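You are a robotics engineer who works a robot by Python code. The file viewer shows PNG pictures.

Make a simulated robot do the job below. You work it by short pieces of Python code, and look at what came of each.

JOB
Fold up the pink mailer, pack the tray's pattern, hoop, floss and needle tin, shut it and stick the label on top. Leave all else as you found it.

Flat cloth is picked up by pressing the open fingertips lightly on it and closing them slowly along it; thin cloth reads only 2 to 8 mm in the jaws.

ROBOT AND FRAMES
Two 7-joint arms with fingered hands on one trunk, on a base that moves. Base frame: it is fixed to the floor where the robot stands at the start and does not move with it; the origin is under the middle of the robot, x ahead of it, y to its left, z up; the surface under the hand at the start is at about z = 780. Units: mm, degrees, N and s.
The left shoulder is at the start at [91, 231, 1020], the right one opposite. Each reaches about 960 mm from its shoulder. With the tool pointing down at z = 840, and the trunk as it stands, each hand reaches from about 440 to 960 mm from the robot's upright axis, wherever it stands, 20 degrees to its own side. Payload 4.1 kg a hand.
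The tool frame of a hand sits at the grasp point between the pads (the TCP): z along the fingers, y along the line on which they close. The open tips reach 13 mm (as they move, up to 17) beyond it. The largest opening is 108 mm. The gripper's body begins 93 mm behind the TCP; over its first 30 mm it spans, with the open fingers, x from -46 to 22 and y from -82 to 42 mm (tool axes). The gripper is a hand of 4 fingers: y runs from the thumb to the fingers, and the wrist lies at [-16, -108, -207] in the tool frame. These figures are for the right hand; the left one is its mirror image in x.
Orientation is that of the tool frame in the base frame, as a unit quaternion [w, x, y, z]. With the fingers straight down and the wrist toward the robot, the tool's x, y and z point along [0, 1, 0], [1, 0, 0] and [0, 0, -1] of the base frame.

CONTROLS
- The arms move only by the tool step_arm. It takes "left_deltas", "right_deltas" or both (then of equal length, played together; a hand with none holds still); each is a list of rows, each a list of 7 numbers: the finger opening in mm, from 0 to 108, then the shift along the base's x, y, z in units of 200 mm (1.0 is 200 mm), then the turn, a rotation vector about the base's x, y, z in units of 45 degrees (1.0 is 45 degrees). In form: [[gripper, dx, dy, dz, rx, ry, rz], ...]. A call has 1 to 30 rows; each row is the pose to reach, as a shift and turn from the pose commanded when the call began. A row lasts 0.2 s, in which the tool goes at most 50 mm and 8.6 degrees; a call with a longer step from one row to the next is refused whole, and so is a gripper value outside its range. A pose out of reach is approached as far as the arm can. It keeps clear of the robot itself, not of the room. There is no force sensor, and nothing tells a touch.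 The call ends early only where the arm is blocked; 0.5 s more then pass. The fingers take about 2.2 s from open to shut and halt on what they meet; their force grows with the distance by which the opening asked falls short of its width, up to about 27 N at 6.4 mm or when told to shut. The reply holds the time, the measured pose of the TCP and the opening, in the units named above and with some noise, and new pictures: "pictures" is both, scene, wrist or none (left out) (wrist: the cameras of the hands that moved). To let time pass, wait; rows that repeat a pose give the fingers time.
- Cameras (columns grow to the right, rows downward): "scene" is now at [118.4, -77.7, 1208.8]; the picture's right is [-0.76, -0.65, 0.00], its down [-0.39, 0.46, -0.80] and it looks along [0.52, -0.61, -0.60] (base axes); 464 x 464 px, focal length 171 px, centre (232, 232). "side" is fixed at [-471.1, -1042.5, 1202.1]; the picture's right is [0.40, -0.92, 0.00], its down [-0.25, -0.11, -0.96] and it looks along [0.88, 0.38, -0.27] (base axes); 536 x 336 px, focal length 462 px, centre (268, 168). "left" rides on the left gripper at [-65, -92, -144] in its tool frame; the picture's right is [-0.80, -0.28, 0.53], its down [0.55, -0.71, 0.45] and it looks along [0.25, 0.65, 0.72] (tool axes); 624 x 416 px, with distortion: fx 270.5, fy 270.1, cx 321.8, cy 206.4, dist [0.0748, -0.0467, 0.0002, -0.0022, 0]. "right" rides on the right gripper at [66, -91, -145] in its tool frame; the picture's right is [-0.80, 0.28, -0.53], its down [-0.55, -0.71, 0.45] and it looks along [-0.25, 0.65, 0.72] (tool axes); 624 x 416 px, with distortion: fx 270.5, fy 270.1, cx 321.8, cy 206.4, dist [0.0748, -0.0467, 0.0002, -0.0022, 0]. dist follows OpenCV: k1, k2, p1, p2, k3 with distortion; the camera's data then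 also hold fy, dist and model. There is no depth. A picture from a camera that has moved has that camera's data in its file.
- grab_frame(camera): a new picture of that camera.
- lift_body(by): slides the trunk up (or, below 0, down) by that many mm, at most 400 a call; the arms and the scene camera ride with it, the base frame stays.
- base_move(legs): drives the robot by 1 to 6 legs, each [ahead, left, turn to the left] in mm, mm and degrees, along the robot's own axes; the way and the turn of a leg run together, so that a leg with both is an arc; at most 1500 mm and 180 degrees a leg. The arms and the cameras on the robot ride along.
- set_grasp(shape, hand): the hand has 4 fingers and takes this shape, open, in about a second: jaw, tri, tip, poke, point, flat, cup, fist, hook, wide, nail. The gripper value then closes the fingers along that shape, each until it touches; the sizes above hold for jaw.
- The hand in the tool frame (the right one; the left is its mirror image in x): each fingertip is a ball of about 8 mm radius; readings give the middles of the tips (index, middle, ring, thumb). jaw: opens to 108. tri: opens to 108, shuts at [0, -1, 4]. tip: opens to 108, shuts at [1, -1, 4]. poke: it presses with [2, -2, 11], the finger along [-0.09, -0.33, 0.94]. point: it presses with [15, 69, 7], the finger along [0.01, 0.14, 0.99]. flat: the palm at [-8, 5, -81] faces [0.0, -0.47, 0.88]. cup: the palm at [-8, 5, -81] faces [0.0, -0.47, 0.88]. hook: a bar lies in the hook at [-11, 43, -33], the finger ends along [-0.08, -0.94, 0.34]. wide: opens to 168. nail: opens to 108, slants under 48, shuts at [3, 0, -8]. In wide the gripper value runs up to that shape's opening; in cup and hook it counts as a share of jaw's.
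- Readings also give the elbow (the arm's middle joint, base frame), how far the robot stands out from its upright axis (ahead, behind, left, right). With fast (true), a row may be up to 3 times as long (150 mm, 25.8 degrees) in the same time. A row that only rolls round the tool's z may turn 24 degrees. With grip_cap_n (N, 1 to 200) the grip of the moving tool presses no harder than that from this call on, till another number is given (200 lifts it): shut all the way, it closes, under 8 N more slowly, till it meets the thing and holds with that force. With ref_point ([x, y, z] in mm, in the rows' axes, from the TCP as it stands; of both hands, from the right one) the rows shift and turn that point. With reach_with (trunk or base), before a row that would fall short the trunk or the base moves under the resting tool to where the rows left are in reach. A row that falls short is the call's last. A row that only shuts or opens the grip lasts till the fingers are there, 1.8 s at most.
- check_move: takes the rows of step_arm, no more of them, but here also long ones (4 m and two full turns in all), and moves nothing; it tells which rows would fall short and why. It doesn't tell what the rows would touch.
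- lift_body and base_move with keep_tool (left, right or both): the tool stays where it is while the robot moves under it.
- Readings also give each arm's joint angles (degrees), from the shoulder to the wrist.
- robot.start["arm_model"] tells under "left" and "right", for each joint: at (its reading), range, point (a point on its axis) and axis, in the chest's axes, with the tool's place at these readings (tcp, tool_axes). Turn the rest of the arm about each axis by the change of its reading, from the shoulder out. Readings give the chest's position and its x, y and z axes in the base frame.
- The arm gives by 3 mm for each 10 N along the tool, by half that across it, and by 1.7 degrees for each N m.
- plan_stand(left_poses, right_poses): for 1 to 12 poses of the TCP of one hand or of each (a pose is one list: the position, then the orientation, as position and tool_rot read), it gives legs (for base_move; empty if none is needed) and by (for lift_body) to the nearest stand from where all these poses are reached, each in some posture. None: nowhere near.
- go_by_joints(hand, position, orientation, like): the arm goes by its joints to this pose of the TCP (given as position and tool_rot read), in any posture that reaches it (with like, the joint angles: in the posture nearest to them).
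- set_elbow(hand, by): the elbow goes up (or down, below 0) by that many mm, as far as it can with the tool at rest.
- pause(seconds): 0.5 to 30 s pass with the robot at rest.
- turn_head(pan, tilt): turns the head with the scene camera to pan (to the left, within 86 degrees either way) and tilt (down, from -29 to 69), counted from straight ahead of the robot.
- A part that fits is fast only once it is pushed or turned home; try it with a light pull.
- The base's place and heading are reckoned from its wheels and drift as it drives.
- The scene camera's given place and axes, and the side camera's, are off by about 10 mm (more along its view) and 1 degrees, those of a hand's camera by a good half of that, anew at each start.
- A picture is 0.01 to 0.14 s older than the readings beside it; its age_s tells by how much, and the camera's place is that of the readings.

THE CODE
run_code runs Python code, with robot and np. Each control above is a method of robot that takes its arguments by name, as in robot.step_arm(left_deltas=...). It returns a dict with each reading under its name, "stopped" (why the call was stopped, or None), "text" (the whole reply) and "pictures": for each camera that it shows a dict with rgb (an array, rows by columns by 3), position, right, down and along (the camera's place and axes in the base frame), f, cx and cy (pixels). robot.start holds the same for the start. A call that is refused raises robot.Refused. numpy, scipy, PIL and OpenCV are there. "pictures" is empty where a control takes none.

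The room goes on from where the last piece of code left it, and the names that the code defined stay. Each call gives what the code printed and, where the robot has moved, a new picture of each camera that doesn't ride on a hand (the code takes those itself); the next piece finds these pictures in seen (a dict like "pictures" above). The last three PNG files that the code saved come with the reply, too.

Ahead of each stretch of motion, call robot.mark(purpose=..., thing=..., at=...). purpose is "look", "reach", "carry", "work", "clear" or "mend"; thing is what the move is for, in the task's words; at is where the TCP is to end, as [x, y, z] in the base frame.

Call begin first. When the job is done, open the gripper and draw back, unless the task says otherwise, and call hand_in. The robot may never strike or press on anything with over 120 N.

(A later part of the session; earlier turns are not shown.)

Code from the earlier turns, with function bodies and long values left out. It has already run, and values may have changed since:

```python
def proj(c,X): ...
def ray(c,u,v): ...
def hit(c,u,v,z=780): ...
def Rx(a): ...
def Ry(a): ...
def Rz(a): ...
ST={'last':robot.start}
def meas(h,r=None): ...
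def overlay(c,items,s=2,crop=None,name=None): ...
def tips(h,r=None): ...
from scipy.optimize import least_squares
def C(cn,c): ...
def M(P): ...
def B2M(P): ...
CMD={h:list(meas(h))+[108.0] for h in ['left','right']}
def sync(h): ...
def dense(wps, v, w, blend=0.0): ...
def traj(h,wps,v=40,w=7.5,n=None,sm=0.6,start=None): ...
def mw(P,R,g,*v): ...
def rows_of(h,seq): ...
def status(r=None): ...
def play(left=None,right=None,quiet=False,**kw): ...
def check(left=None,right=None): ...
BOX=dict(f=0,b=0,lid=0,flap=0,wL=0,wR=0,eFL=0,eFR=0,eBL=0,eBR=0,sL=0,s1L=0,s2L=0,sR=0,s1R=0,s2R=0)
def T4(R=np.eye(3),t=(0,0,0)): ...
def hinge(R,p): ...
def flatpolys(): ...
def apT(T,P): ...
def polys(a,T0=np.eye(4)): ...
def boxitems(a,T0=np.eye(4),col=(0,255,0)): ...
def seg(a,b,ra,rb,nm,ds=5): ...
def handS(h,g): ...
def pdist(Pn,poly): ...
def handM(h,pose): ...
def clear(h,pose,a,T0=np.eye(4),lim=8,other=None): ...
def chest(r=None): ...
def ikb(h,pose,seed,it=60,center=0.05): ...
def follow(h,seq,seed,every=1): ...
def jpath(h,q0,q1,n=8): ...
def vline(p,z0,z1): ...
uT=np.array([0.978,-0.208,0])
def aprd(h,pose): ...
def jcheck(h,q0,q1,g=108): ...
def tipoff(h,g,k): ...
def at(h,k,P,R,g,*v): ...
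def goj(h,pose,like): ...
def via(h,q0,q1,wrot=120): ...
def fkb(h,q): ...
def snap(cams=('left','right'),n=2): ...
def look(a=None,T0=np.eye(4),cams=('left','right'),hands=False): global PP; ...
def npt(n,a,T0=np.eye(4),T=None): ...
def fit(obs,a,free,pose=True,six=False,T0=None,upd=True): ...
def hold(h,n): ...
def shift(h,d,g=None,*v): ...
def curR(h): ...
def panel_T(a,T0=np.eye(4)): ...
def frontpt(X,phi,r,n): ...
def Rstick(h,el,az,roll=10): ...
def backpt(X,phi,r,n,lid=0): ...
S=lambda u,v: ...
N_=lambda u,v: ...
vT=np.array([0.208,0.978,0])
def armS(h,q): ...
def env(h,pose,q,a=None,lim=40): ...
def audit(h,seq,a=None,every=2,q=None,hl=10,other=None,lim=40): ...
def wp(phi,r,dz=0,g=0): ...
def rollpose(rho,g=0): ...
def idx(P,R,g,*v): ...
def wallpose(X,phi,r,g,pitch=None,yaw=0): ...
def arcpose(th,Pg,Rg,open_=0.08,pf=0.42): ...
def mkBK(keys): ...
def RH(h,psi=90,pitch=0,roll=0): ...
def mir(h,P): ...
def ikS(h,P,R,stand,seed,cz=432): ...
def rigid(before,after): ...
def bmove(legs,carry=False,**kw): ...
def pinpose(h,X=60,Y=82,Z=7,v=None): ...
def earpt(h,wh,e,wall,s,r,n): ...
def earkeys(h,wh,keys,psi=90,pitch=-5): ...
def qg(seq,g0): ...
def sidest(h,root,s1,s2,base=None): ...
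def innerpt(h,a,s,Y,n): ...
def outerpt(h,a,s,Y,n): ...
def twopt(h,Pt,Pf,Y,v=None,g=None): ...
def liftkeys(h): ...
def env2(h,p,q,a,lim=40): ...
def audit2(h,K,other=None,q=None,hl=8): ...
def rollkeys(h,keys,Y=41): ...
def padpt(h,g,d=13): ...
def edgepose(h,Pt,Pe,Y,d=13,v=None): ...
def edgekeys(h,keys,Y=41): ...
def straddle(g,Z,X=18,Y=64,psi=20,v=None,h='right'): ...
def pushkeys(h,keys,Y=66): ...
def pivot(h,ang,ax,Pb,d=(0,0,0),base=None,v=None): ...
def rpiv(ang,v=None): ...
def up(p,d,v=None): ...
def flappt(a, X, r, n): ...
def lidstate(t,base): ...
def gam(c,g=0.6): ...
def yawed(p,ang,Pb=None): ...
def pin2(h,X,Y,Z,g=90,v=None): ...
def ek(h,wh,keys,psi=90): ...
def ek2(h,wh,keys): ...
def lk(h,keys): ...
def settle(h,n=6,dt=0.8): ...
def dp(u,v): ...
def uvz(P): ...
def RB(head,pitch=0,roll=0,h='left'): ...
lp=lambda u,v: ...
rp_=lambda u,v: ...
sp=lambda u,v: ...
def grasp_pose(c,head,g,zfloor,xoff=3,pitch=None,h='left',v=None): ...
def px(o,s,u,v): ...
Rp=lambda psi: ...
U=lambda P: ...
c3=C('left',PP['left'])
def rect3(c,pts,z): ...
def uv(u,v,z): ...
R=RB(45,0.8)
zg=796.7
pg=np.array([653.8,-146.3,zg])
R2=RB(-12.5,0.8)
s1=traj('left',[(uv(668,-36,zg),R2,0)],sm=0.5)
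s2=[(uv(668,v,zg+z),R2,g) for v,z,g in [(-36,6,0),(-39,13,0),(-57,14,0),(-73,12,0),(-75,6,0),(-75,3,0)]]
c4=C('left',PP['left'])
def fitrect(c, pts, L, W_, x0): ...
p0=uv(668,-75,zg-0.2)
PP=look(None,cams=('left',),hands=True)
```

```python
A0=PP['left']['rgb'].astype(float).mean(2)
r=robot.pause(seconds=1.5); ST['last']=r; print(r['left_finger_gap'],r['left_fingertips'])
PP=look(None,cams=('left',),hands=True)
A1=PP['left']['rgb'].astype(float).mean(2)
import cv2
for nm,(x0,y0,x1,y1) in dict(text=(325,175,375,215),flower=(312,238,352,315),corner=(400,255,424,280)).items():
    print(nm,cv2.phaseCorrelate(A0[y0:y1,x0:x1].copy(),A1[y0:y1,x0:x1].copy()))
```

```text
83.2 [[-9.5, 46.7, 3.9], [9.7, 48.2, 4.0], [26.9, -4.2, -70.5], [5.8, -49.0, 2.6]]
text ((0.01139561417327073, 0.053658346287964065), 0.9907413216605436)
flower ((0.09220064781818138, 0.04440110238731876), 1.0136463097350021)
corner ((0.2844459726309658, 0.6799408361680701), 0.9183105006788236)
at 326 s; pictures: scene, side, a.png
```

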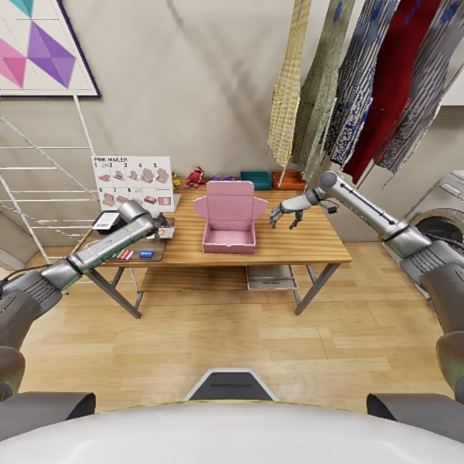

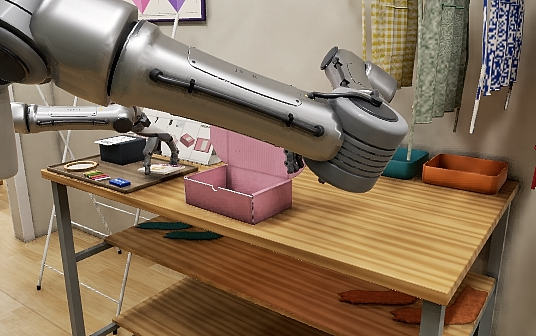

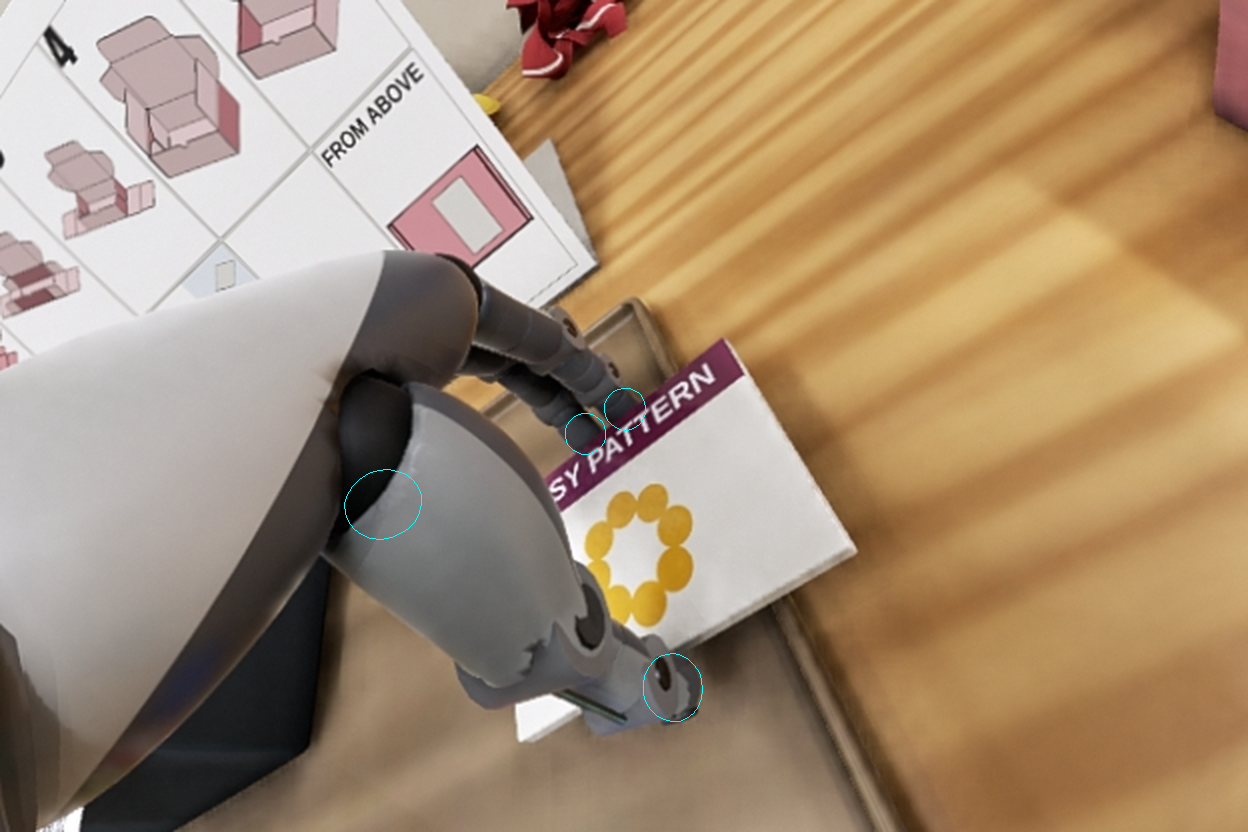

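```python
Rq=RH('left',0,0.6,-3.5)
W=[mw((-325,105,75),RH('left',-1,0.6,-1),0,24),mw((-240,72,116),Rq,0,32),mw((-95,64,120),Rq,0,34),mw((-21,73,106),Rq,0,26),mw((-21,75,70),Rq,0,22),mw((-21,75,28),Rq,0,18),mw((-21,75,16.8),Rq,0,6)]
seq=traj('left',W,sm=0.9); print(len(seq))
play(left=seq)
print(ST['last']['left_fingertips'],B2M(tips('left')))
PP=look(BOX,cams=('left',))
```

```text
20
left M [-23.1  75.2  17.7] err [-2.1  0.2  0.9] rot 0.2 gap 80.9 q [48, 21, -61, 88, 15, -80, 68] elb [-297. -241.  200.]
right M [227.8  46.2 134.7] err [ 1.6  0.8 -0.3] rot 0.4 gap 58.6 q [48, 50, -35, 89, 101, -74, -51] elb [ 489. -270.  300.]
[[-9.5, 46.7, 3.9], [9.7, 48.2, 4.0], [26.9, -4.2, -70.5], [5.8, -49.0, 2.6]] [[-13.9 121.9  13.6]
 [-33.1 123.4  14.8]
 [-45.5  70.3  89.7]
 [-29.1  26.2  15. ]]
at 331 s; pictures: scene, side, a.png
```

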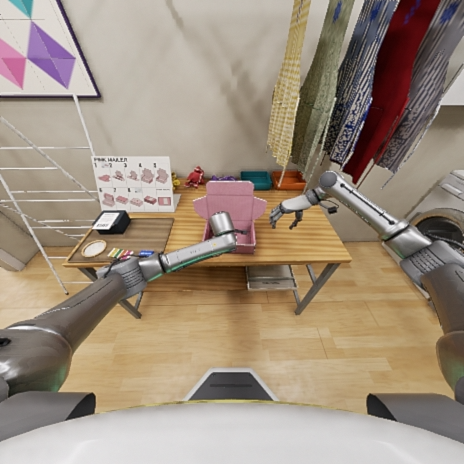

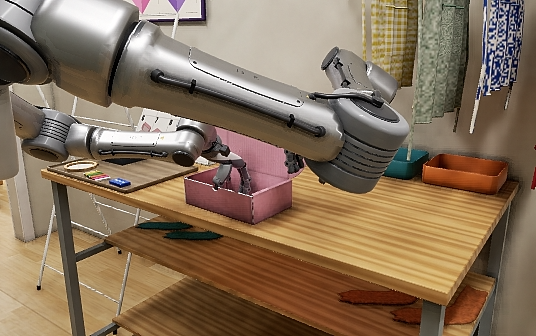

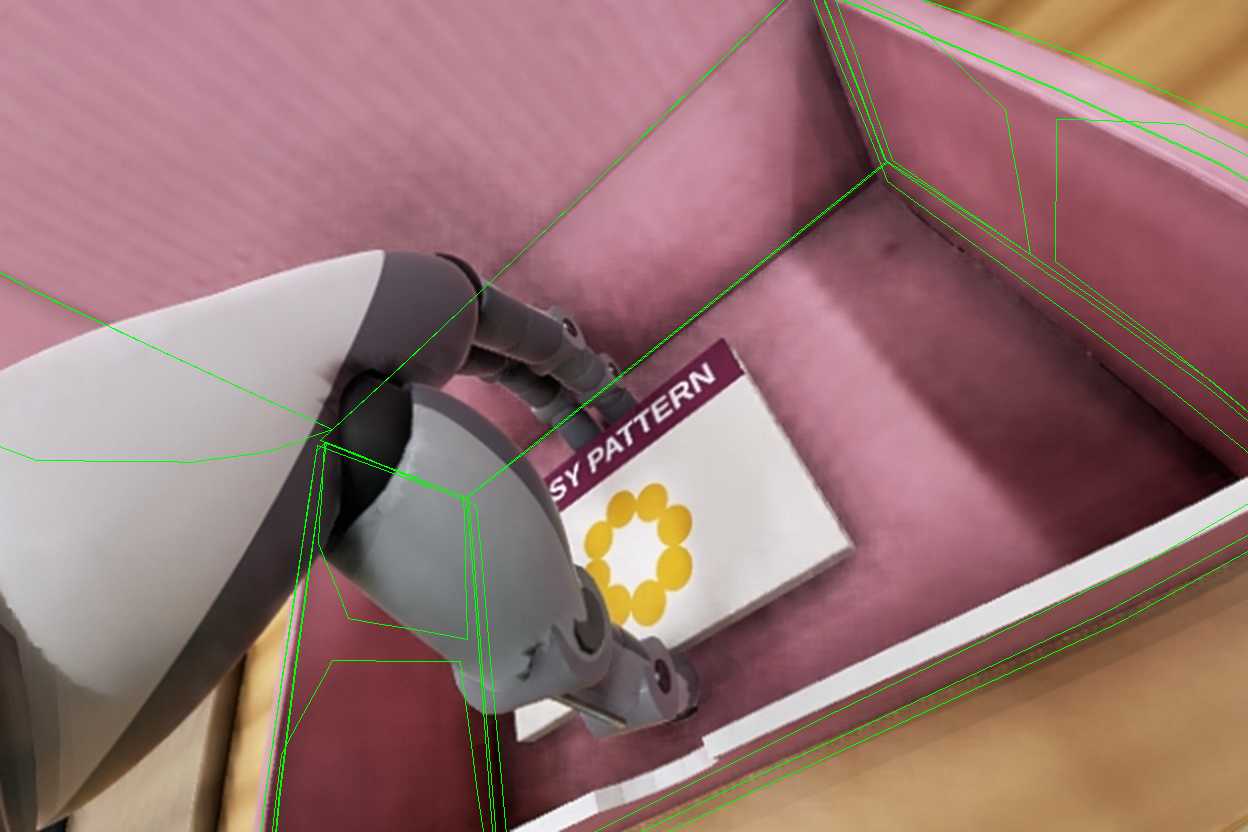

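```python
PS=snap(['scene','side'],6)
cS=C('scene',PS['scene']); cs=C('side',PS['side'])
T_=np.linspace(0,2*np.pi,37)
def circ(cx,cy,r,z): return np.c_[cx+r*np.cos(T_),cy+r*np.sin(T_),np.full(len(T_),z)]
it=[('line',circ(614,90,50,796),(0,255,0))]
overlay(cS,it,24,(75,230,120,265),'a.png'); overlay(cs,it,20,(55,150,115,180),'b.png')
overlay(C('right',PP['right']),it,14,(300,25,365,90),'c.png')
```

```text
at 331 s; pictures: a.png, b.png, c.png
```

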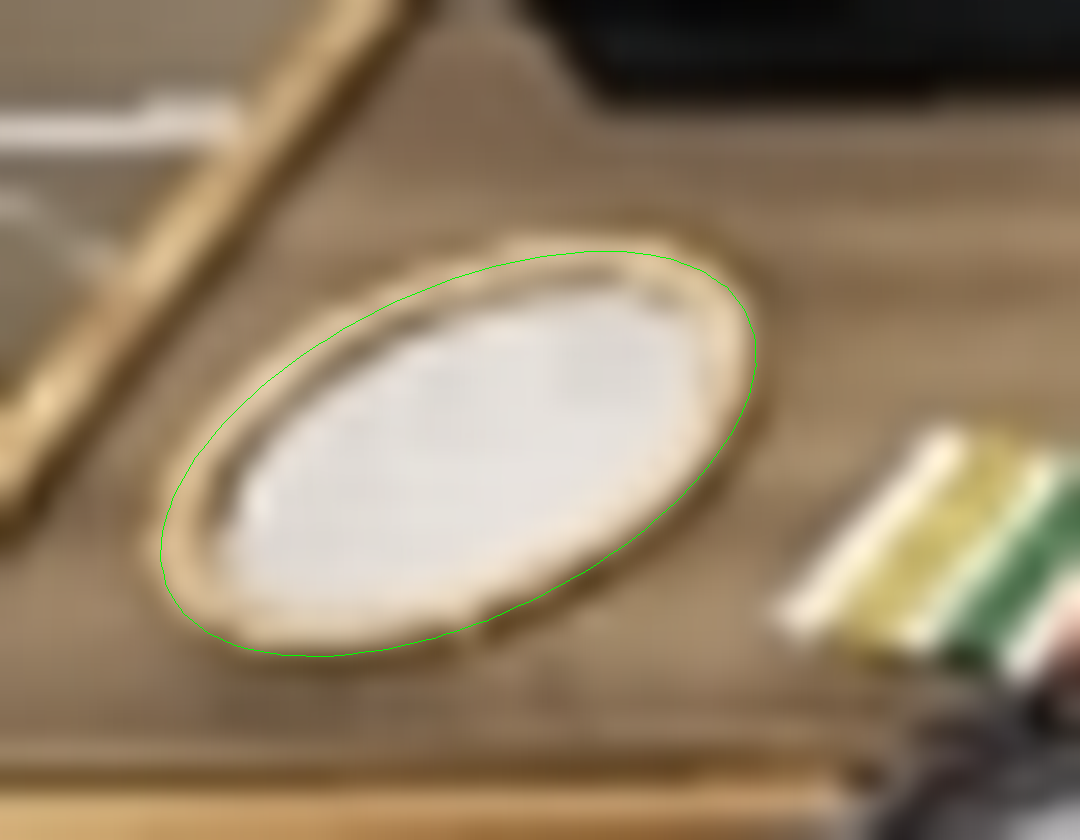

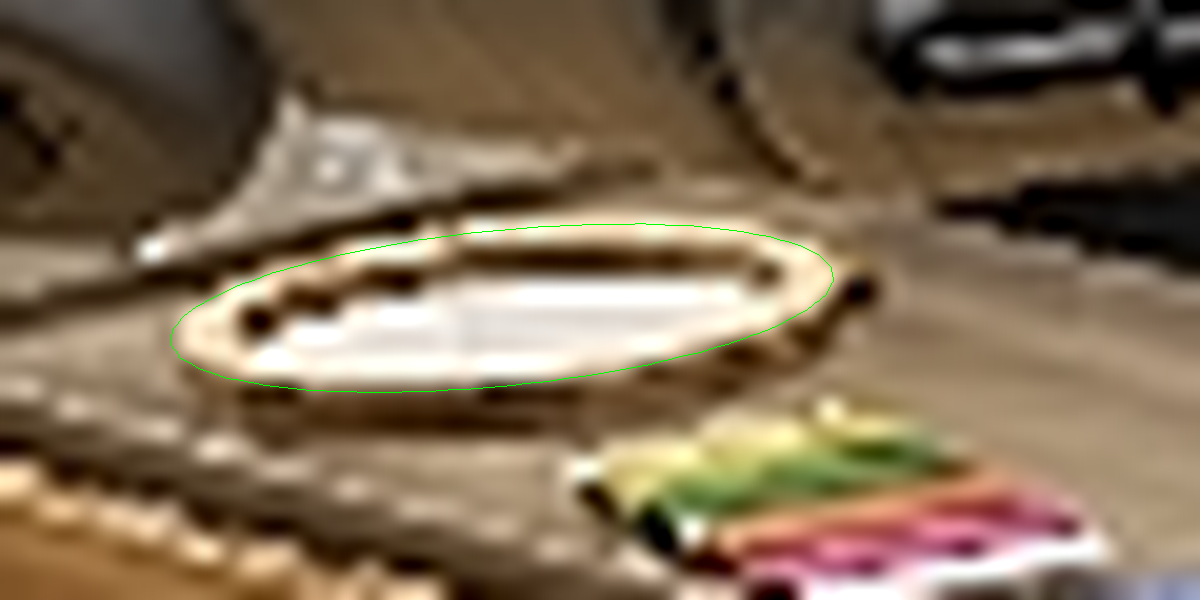

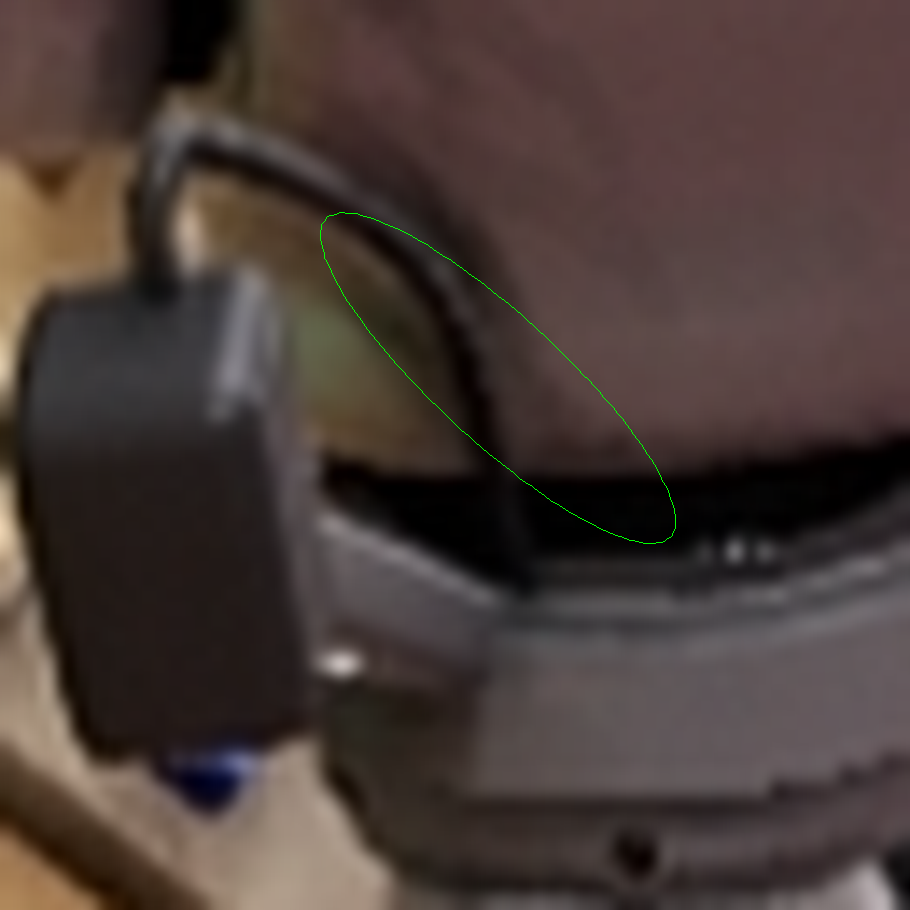

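```python
print([j['range'] for j in robot.start['arm_model']['left']['joints']] if 'joints' in robot.start['arm_model']['left'] else robot.start['arm_model']['left'])
q0=np.array(ST['last']['left_joint angles'],float)
for hg in (-115,-102,-85,-60,0,45,60,78,95):
    q=np.array([36,47,-44,87,33,-58,46.])
    p=(np.array([614,90,797.]),RB(hg,0),108)
    for it in range(6): q,e,Ps=ikb('left',p,q,20,0.02)
    print(hg,q.round(),round(e,1))
for psi in (-90,-70,-55,-40,40,60,90):
    q=q0.copy(); p=mw((-22,75,24),RH('left',psi),108)
    for it in range(6): q,e,Ps=ikb('left',p,q,20,0.02)
    print('box',psi,q.round(),round(e,1),{str(k):v for k,v in clear('left',p,BOX,lim=8).items()})
```

```text
{'at': [107.52, 25.62, -79.22, 73.9, -105.68, 78.98, -106.64], 'range': [[-66.0, 170.0], [-23.0, 147.0], [-147.0, 147.0], [2.0, 144.0], [-164.0, 164.0], [-115.0, 115.0], [-172.0, 172.0]], 'point': [[66.8, 167.8, 0.2], [87.5, 233.1, 27.1], [195.7, 239.1, 65.1], [450.8, 221.9, 151.5], [514.5, 132.9, 164.4], [541.0, -97.0, 131.5], [574.4, -97.2, 87.7]], 'axis': [[0.0009, -0.956, -0.2935], [-0.304, -0.2799, 0.9106], [-0.9422, -0.0528, -0.3308], [0.325, 0.0957, -0.9409], [-0.3394, 0.9404, -0.0216], [0.762, 0.2884, 0.5798], [-0.6061, 0.0027, 0.7954]], 'slides': [False, False, False, False, False, False, False], 'tcp': [650.4, -113.9, -74.8], 'tool_axes': [[0.0001, 1.0, -0.0034], [1.0, 0.0, 0.0054], [0.0054, -0.0034, -1.0]]}
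-115 [  57.    1.  -99.    4.  120. -113. -170.] 914.3
-102 [ -64.  145.   71.    4.  162. -113. -170.] 997.3
-85 [  70.   44.  -27.    4.   85.  -92. -124.] 251.7
-60 [ 43.  58. -29.  35. 104. -71. -77.] 0.0
0 [ 22.  68. -35.  79.  53. -41.  33.] 0.0
45 [ 24.  57. -30.  78.  26. -72.  80.] 0.0
60 [ 28.  53. -29.  74.  22. -82.  90.] 0.0
78 [ 32.  46. -25.  65.  17. -92.  99.] 0.0
95 [ 38.  39. -18.  52.  10. -98. 106.] 0.0
box -90 [  59.  -11.  -31.   36.   -2. -111.  127.] 0.0 {'lid/cam': -5.5}
box -70 [  52.   -5.  -40.   54.   -2. -110.  112.] 0.0 {'s2L/ring': 7.8}
box -55 [  49.    2.  -48.   66.    2. -106.  104.] 0.0 {}
box -40 [  49.    9.  -54.   75.    8. -100.   97.] 0.0 {}
box 40 [ 53.  32. -65.  90.  43. -52.  30.] 0.0 {'b/ring': -0.7, 'lid/ring': 3.6}
box 60 [ 59.  34. -69.  86.  67. -45.   1.] 0.0 {}
box 90 [ 64.  29. -66.  70.  98. -57. -50.] 0.0 {}
at 331 s; pictures: none, as the robot has not moved
```

```python
LAB=np.array([[679,85,860],[653,4,860],[767,-18,860],[795,62,860.]])
def labclear(h,p):
    H_,NH=handS(h,p[2]); Pn=p[0]+H_[:,:3]@p[1].T; d=pdist(Pn,LAB)-H_[:,3]; i=d.argmin(); return NH[i],round(float(d[i]))
print('left rim',[uvz(hit(cS,75+u/24,230+v/24,793)) for u,v in [(30,520),(400,60)]])
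robot.mark(purpose='clear',thing='pattern',at=M((-21,75,100)).round().tolist())
pl=mw((-21,75,15.0),Rq,0)
play(left=[pl,(pl[0],pl[1],93),(pl[0],pl[1],93)],quiet=True)
robot.mark(purpose='reach',thing='hoop',at=[616,88,818])
R=RB(60,0.8)
W=[mw((-21,75,30),Rq,93,14),mw((-24,72,72),RH('left',0,0.6,-2),93,30),mw((-50,62,108),RH('left',-3),93,36),mw((-200,45,112),RH('left',-25),108,46),(uv(578,60,880),RB(45,0.8),108,46),(uv(582,190,850),R,108,40),(np.array([616,88,822.]),R,108,22)]
seq=traj('left',W,sm=0.8); seq=[(p,R_,93 if B2M(p)[0]>-60 else 108) for p,R_,g in seq]
print(len(seq),[labclear('left',s) for s in seq[-10:]])
audit2('left',[(s,BOX) for s in seq[::4]+[seq[-1]]],other=CMD['right'],hl=8)
play(left=seq)
PP=look(None,cams=('left','right'),hands=True); print(ST['last']['left_fingertips'],tips('left'))
```

```text
left rim [array([567.9, 291.6, 793. ]), array([690.4, 287.9, 793. ])]
20 [('ring', 150), ('ring', 106), ('ring', 68), ('middle', 36), ('index', 15), ('index', 21), ('index', 27), ('index', 33), ('index', 37), ('index', 40)]
[-21.  75.  22.] 93 [49, 21, -62, 87, 16, -79, 69]  {'tbl/index': 9} {'floor/index': 7.1}
[-71.  61. 104.] 108 [50, 30, -57, 102, 23, -89, 74]  {} {}
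[-244.   41.  110.] 108 [44, 47, -52, 110, 26, -96, 89]  {} {}
[-422.   23.  101.] 108 [37, 61, -48, 106, 31, -93, 100]  {} {}
[-577.   18.   73.] 108 [35, 65, -47, 89, 35, -85, 103]  {'tray/index': 40} {}
[-622.   19.   42.] 108 [35, 64, -48, 79, 35, -79, 101]  {'tray/index': 9} {}
left M [-622.1   18.5   42.6] err [ 0.4 -0.9  1. ] rot 0.6 gap 104.9 q [28, 53, -26, 77, 22, -86, 89] elb [-513. -371.  245.]
right M [226.9  45.2 135.7] err [ 0.7 -0.1  0.7] rot 0.4 gap 58.6 q [48, 50, -35, 88, 101, -74, -51] elb [ 489. -270.  300.]
[[-9.2, 59.4, 4.2], [9.0, 61.1, 4.4], [26.8, -7.6, -60.2], [7.7, -60.7, 2.4]] [[652.2 135.1 819.5]
 [637.2 145.5 819.3]
 [587.7  93.7 883.2]
 [578.5  38.8 819.9]]
at 338 s; pictures: scene, side, a.png, b.png
```

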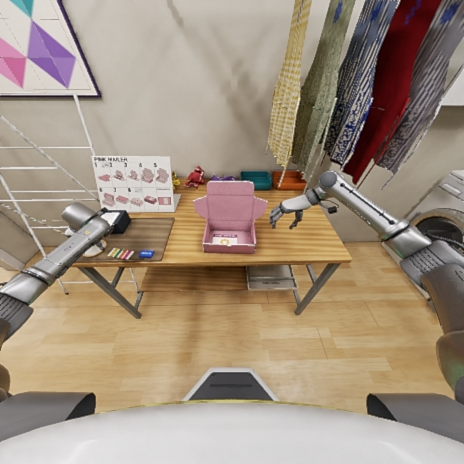

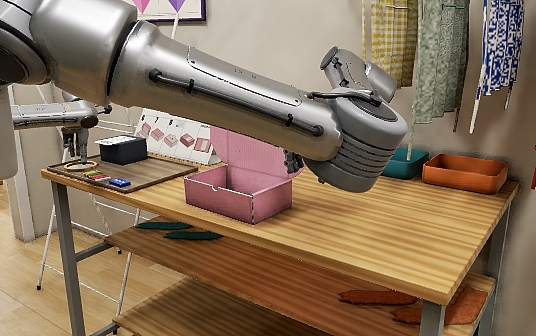

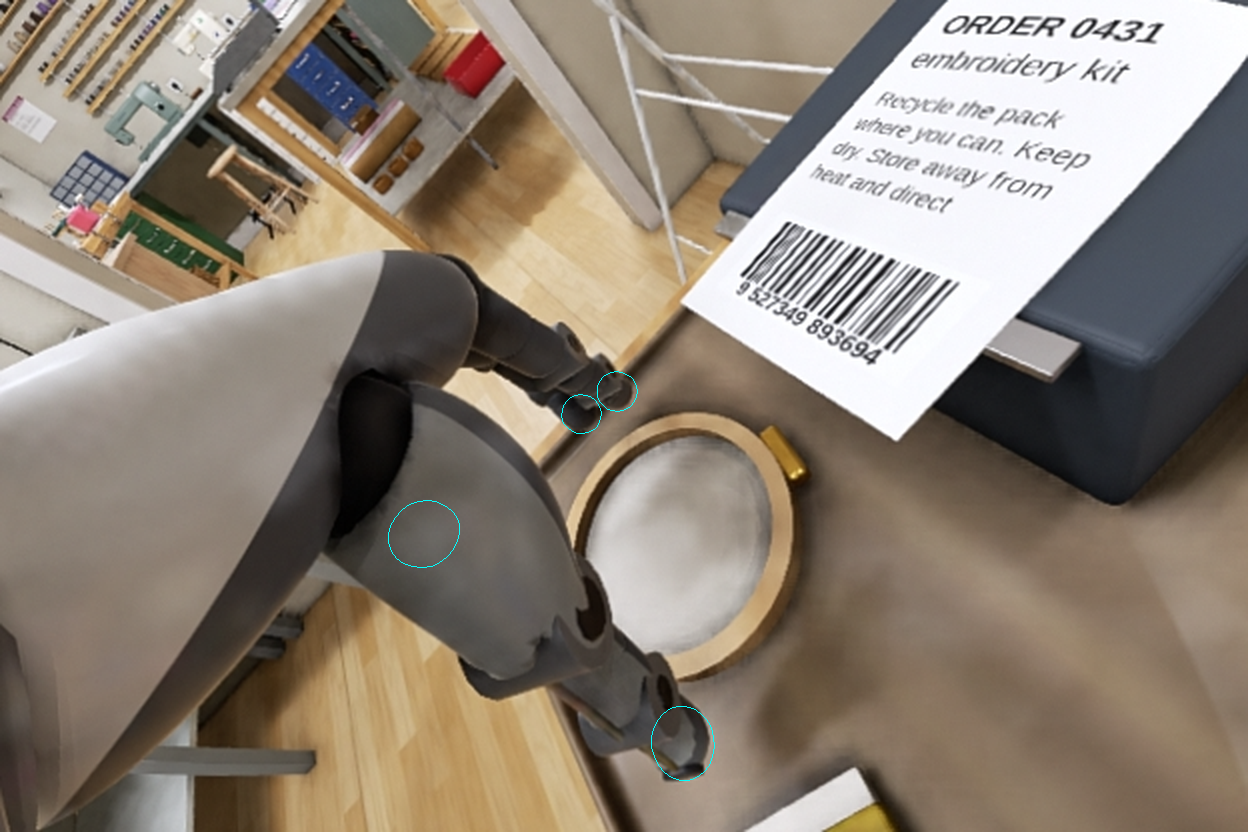

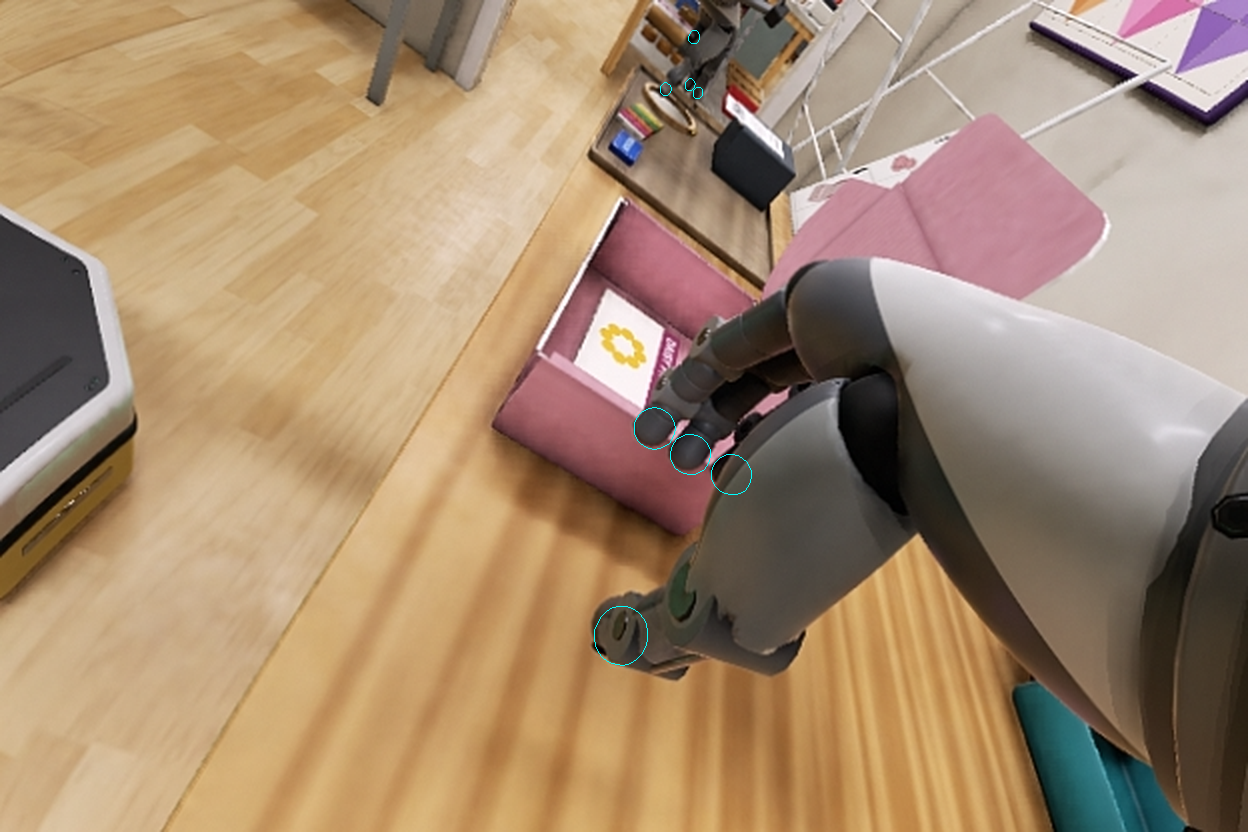

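```python
PLAB=snap(('left',),4)['left']; c5=C('left',PLAB)
pts=[(690,412),(740,423),(779,468),(793,520),(785,575),(755,630),(715,668),(682,680),(640,426),(600,461),(575,498),(567,525)]
for z in (795,797,799):
    Q=np.array([hit(c5,u/2,v/2,z)[:2] for u,v in pts])
    s=least_squares(lambda x:np.linalg.norm(Q-x[:2],axis=1)-x[2],[614,90,50]); print(z,s.x,s.fun.std())
    if z==797: hx=s.x
it=[('line',circ(*hx,797),(0,255,0)),('line',circ(*hx,786),(255,0,0))]
overlay(c5,it,7,(270,190,420,355),'a.png')
print([uvz(hit(c5,u/2,v/2,793)) for u,v in [(545,465),(620,375),(680,305)]],[uvz(hit(c5,u/2,v/2,793)) for u,v in [(556,700),(610,825)]])
```

```text
795 [617.   97.1  49.8] 0.5128943087654922
797 [617.1  95.7  49.3] 0.506827675094125
799 [617.2  94.2  48.7] 0.500761041422753
[array([558.9, 300.3, 793. ]), array([614.9, 303.8, 793. ]), array([659.1, 305.5, 793. ])] [array([513.7, 209.9, 793. ]), array([513.1, 167.3, 793. ])]
at 338 s; pictures: a.png
```

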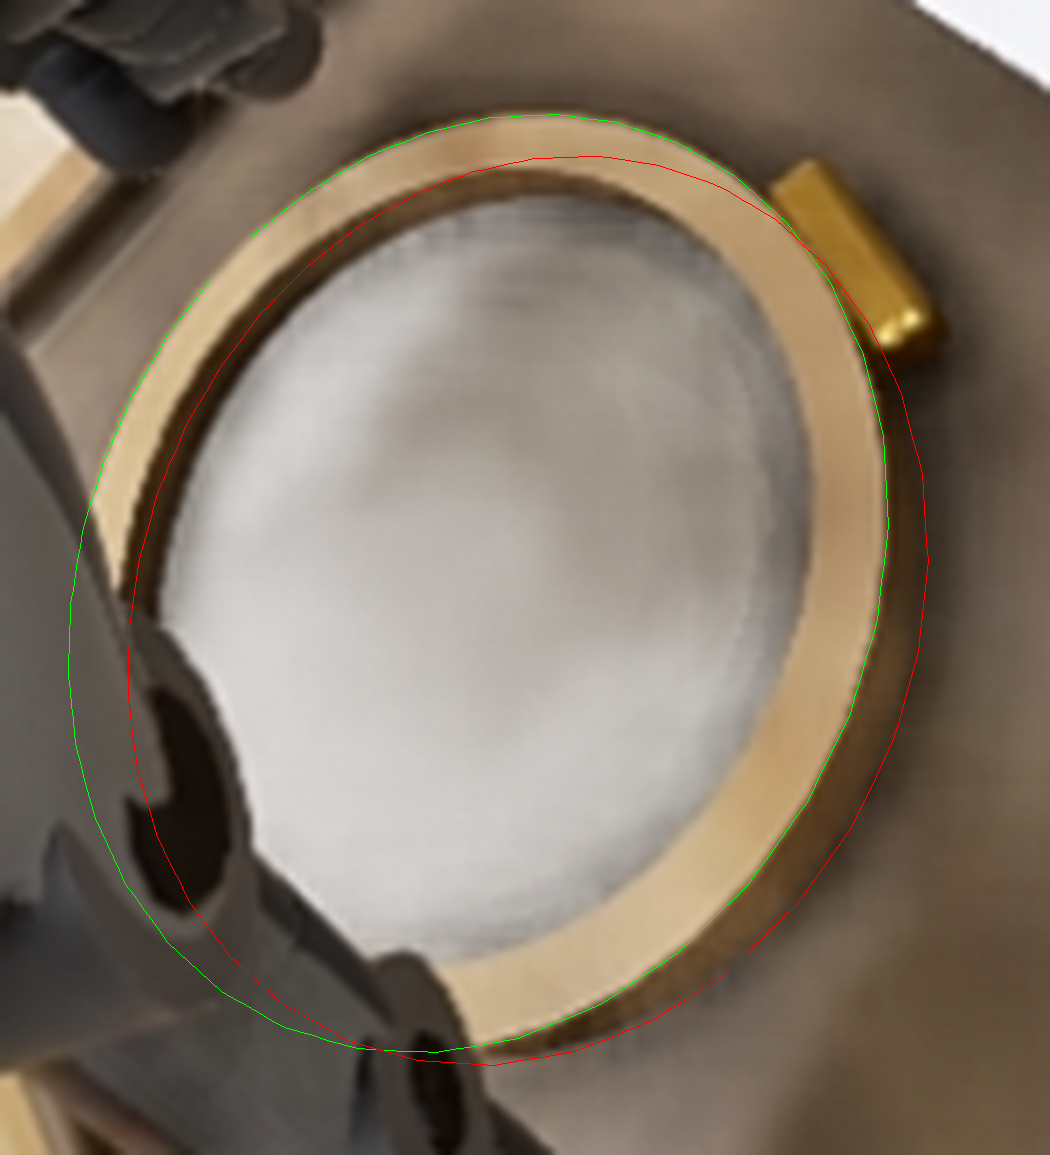

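```python
robot.mark(purpose='reach',thing='hoop',at=[620,95,797])
pg=np.array([619.4,94.6,796.8])
play(left=traj('left',[(pg+[0,0,14],R,108,10),(pg,R,108,7)]),quiet=True); print(tips('left'))
play(left=[(pg,R,0)],grip_cap_n=6,quiet=True); print(ST['last']['left_finger_gap'],ST['last']['left_fingertips'],tips('left'))
robot.mark(purpose='carry',thing='hoop',at=M((-22,75,24)).round().tolist())
play(left=[(pg+[-z*0.2,0,z],R,0) for z in (0,2,6,12,20)]); print(ST['last']['left_finger_gap'],ST['last']['left_fingertips'],tips('left'))
PP=look(None,cams=('left',),hands=True)
```

```text
[[655.3 142.1 794.5]
 [640.3 152.5 794.4]
 [590.7 100.6 858. ]
 [581.6  45.8 794.7]]
99.1 [[-8.7, 55.2, 4.6], [9.5, 54.1, 4.4], [26.8, -7.6, -60.2], [7.6, -57.7, 2.3]] [[652.9 138.7 793.8]
 [636.5 146.8 794.1]
 [590.7 100.8 857.9]
 [582.9  48.7 794.6]]
left M [-627.4   17.2   35.1] err [ 1.4 -0.1 -1.3] rot 0.4 gap 96.6 q [27, 53, -27, 76, 22, -84, 89] elb [-511. -371.  241.]
right M [226.8  45.1 135.7] err [ 0.6 -0.2  0.7] rot 0.4 gap 58.6 q [48, 50, -35, 88, 101, -74, -52] elb [ 488. -267.  303.]
96.6 [[-8.7, 55.2, 4.6], [9.9, 55.0, 4.0], [28.2, -5.9, -71.0], [6.2, -54.8, 2.4]] [[649.9 137.  811.6]
 [633.6 146.  812.2]
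 [587.2 101.3 886.5]
 [582.5  48.8 812.4]]
at 342 s; pictures: scene, side, a.png
```

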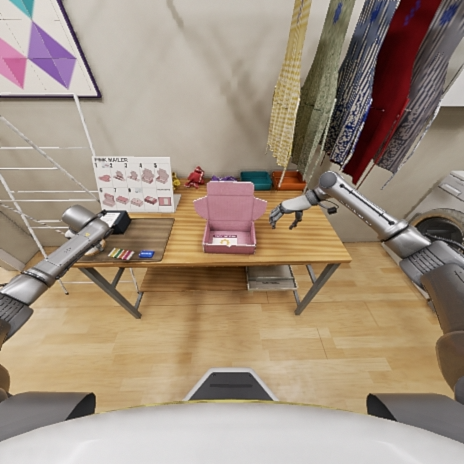

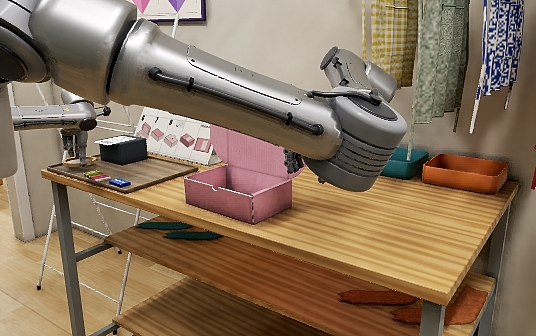

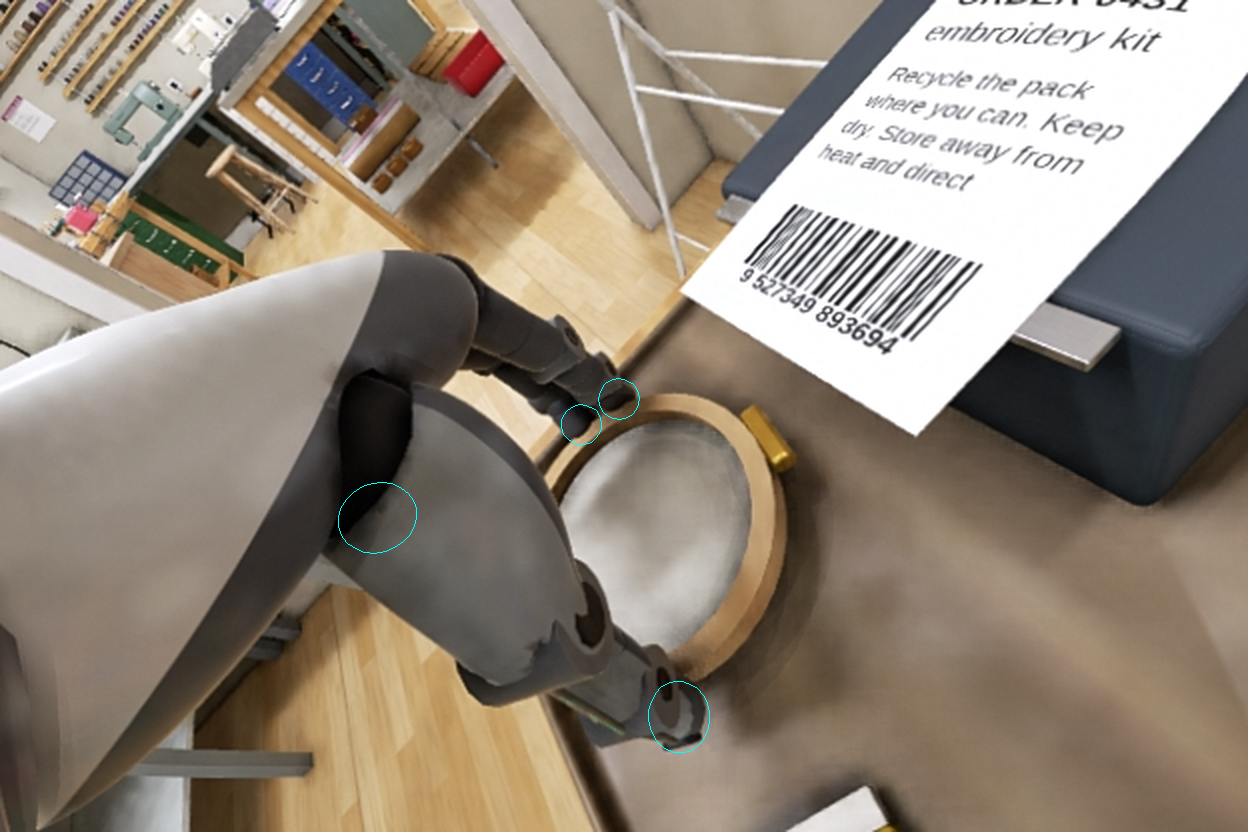

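```python
c6=C('left',PP['left']); A0=PP['left']['rgb'].astype(float).mean(2)
pts=[(680,394),(730,412),(765,460),(776,510),(768,570),(740,628),(705,665),(640,402),(590,432),(560,465)]
p_,R_=meas('left')
def f(x):
    n=Rx(x[3])@Ry(x[4])@np.array([0,0,1.]); o=[]
    for u,v in pts:
        d=ray(c6,u/2,v/2); X=c6['position']+d*((x[:3]-c6['position'])@n)/(d@n); o.append(np.linalg.norm(X-x[:3])-49.5)
    return np.r_[o,x[3:]*0.02]
s=least_squares(f,[613,96,815,0,0]); print(s.x,s.fun.std(),(s.x[:3]-p_)@R_)
r=robot.pause(seconds=0.6); ST['last']=r; print(r['left_finger_gap'],r['left_fingertips'])
PP=look(None,cams=('left',),hands=True); A1=PP['left']['rgb'].astype(float).mean(2)
print(cv2.phaseCorrelate(A0[195:240,360:402].copy(),A1[195:240,360:402].copy()))
Rh=RH('left',-60,0.8)
W=[(uv(578,205,850),R,0,20),(uv(572,120,885),R,0,32),(uv(575,-100,895),RB(52,0.8),0,40),mw((-130,66,116),Rh,0,38),mw((-24,74,106),Rh,0,28),mw((-24,75,70),Rh,0,22),mw((-24,75,36),Rh,0,18),mw((-24,75,21.5),Rh,0,6)]
seq=traj('left',W,sm=0.9); print(len(seq),[labclear('left',(p,R_,100)) for p,R_,g in seq[:10]])
audit2('left',[((p,R_,104),BOX) for p,R_,g in seq[::3]+[seq[-1]]],other=CMD['right'],hl=14)
```

```text
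[613.9  95.1 812.8  -2.3  -0.9] 0.21593548133768398 [1.9 1.  2.7]
97.1 [[-8.7, 55.2, 4.6], [9.9, 55.0, 4.0], [28.2, -5.9, -71.0], [6.0, -55.1, 2.9]]
((0.7177502971094611, 0.9743566901732912), 1.0167811351197211)
27 [('index', 43), ('index', 42), ('index', 38), ('index', 36), ('index', 36), ('index', 36), ('index', 41), ('index', 67), ('middle', 101), ('middle', 136)]
[-625.   16.   44.] 104 [28, 54, -28, 77, 22, -85, 90]  {'tray/index': 11} {}
[-576.   12.   84.] 104 [29, 57, -29, 88, 25, -95, 94]  {} {}
[-476.   13.  107.] 104 [34, 56, -37, 100, 28, -105, 104]  {} {}
[-358.   18.  112.] 104 [44, 52, -52, 107, 33, -111, 117]  {} {}
[-246.   37.  115.] 104 [59, 46, -69, 105, 43, -110, 129]  {} {}
[-139.   62.  115.] 104 [72, 35, -81, 96, 51, -106, 135]  {} {}
[-55.  72. 108.] 104 [79, 25, -88, 86, 58, -102, 139]  {} {}
[-24.  75.  66.] 104 [79, 18, -92, 78, 58, -98, 140]  {} {'s1L/ring': 8.2, 's2L/ring': 8.1}
[-24.  75.  29.] 104 [75, 16, -93, 74, 55, -95, 139]  {'tbl/index': 17} {'eFL/ring': 13.9, 'eBL/ring': 10.9, 'sL/ring': 13.8, 's1L/ring': 10.9, 's2L/ring': 7.3}
[-24.  75.  22.] 104 [74, 15, -92, 73, 53, -96, 139]  {'tbl/index': 10} {'floor/index': 8.2, 'floor/middle': 8.5, 'floor/ring': 12.5, 'floor/thumb': 8.3, 'eFL/ring': 13.6, 'eBL/ring': 10.9, 'sL/ring': 13.8, 's1L/ring': 11.9, 's2L/ring': 7.3}
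at 342 s; pictures: scene, side, a.png
```

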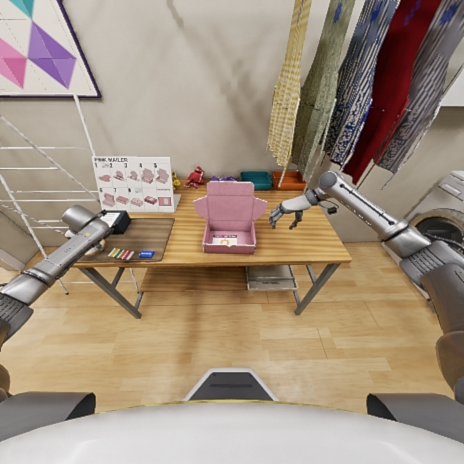

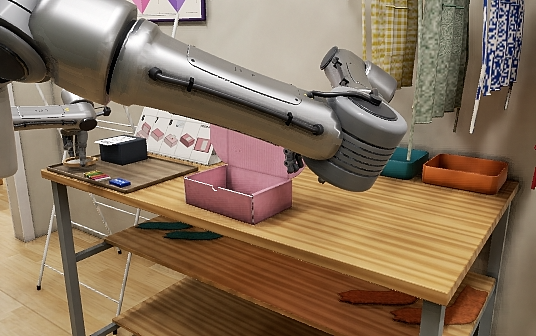

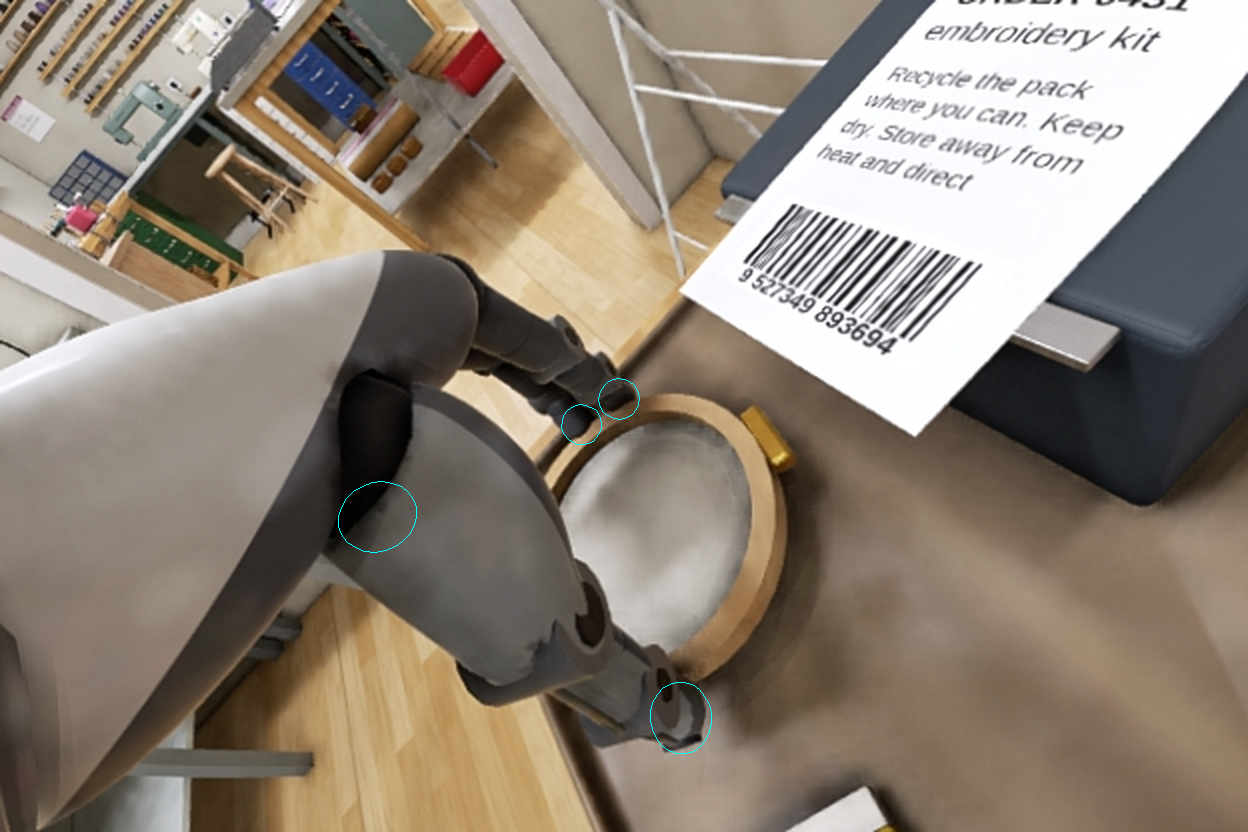

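```python
def shiftpx(A,B,box):
    x0,y0,x1,y1=box; w=np.eye(2,3,dtype=np.float32); w[0,2]=x0; w[1,2]=y0
    cc,w=cv2.findTransformECC(A[y0:y1,x0:x1].astype(np.float32),B.astype(np.float32),w,cv2.MOTION_TRANSLATION,(3,100,1e-6),None,3)
    return (w[:,2]-[x0,y0]).round(2)
bx=dict(clasp=(362,196,400,240),ring=(325,192,362,215),hand=(160,170,220,270))
print({k:shiftpx(A0,A1,b) for k,b in bx.items()})
r=robot.pause(seconds=1.0); ST['last']=r; print(r['left_finger_gap'],r['left_fingertips'])
A2=snap(('left',),2)['left']['rgb'].astype(float).mean(2)
print({k:shiftpx(A1,A2,b) for k,b in bx.items()})
```

```text
{'clasp': array([0.2, 0.4]), 'ring': array([0.1, 0.2]), 'hand': array([ 0., -0.])}
97.4 [[-8.7, 55.2, 4.6], [9.5, 55.1, 3.7], [28.2, -5.9, -71.0], [6.0, -55.1, 2.9]]
{'clasp': array([1.3, 0.6]), 'ring': array([0.9, 0.2]), 'hand': array([-0. ,  0.1])}
at 343 s; pictures: scene, side
```

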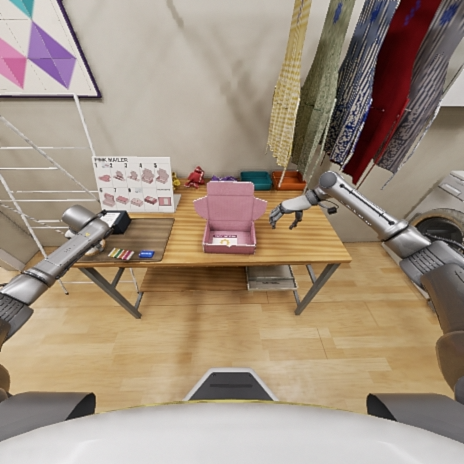

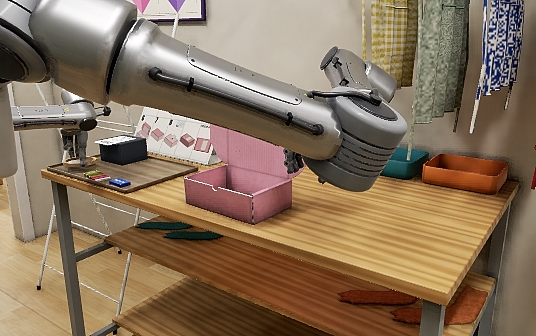

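```python
robot.mark(purpose='mend',thing='hoop',at=uv(546.5,220,797).round().tolist())
R3=RB(77,0.8)
seq=[(uv(570,221,815),RB(66,0.8),0),(uv(555,220,813),RB(72,0.8),0),(uv(547,220,809),R3,0),(uv(546.5,220,804),R3,0),(uv(546.5,220,803),R3,108),(uv(546.5,220,797.2),R3,108),(uv(546.5,220,797.0),R3,108)]
play(left=seq); print(ST['last']['left_fingertips'],tips('left'))
PP=look(None,cams=('left',),hands=True)
overlay(C('side',PP['side']),[],14,(45,135,125,190),'b.png')
```

```text
left M [-628.2  -18.9   17. ] err [-1.2 -0.3  0.4] rot 0.6 gap 101.7 q [26, 50, -24, 76, 18, -95, 101] elb [-501. -376.  223.]
right M [227.1  45.1 135.7] err [ 0.9 -0.3  0.7] rot 0.4 gap 58.6 q [48, 50, -35, 88, 101, -74, -52] elb [ 488. -267.  303.]
[[-9.2, 59.0, 3.8], [8.5, 59.3, 4.0], [28.2, -5.9, -71.0], [6.7, -60.9, 1.9]] [[602.2 158.3 794.1]
 [585.  162.5 794. ]
 [551.7 102.4 868.5]
 [560.2  44.8 795. ]]
at 345 s; pictures: scene, side, a.png, b.png
```

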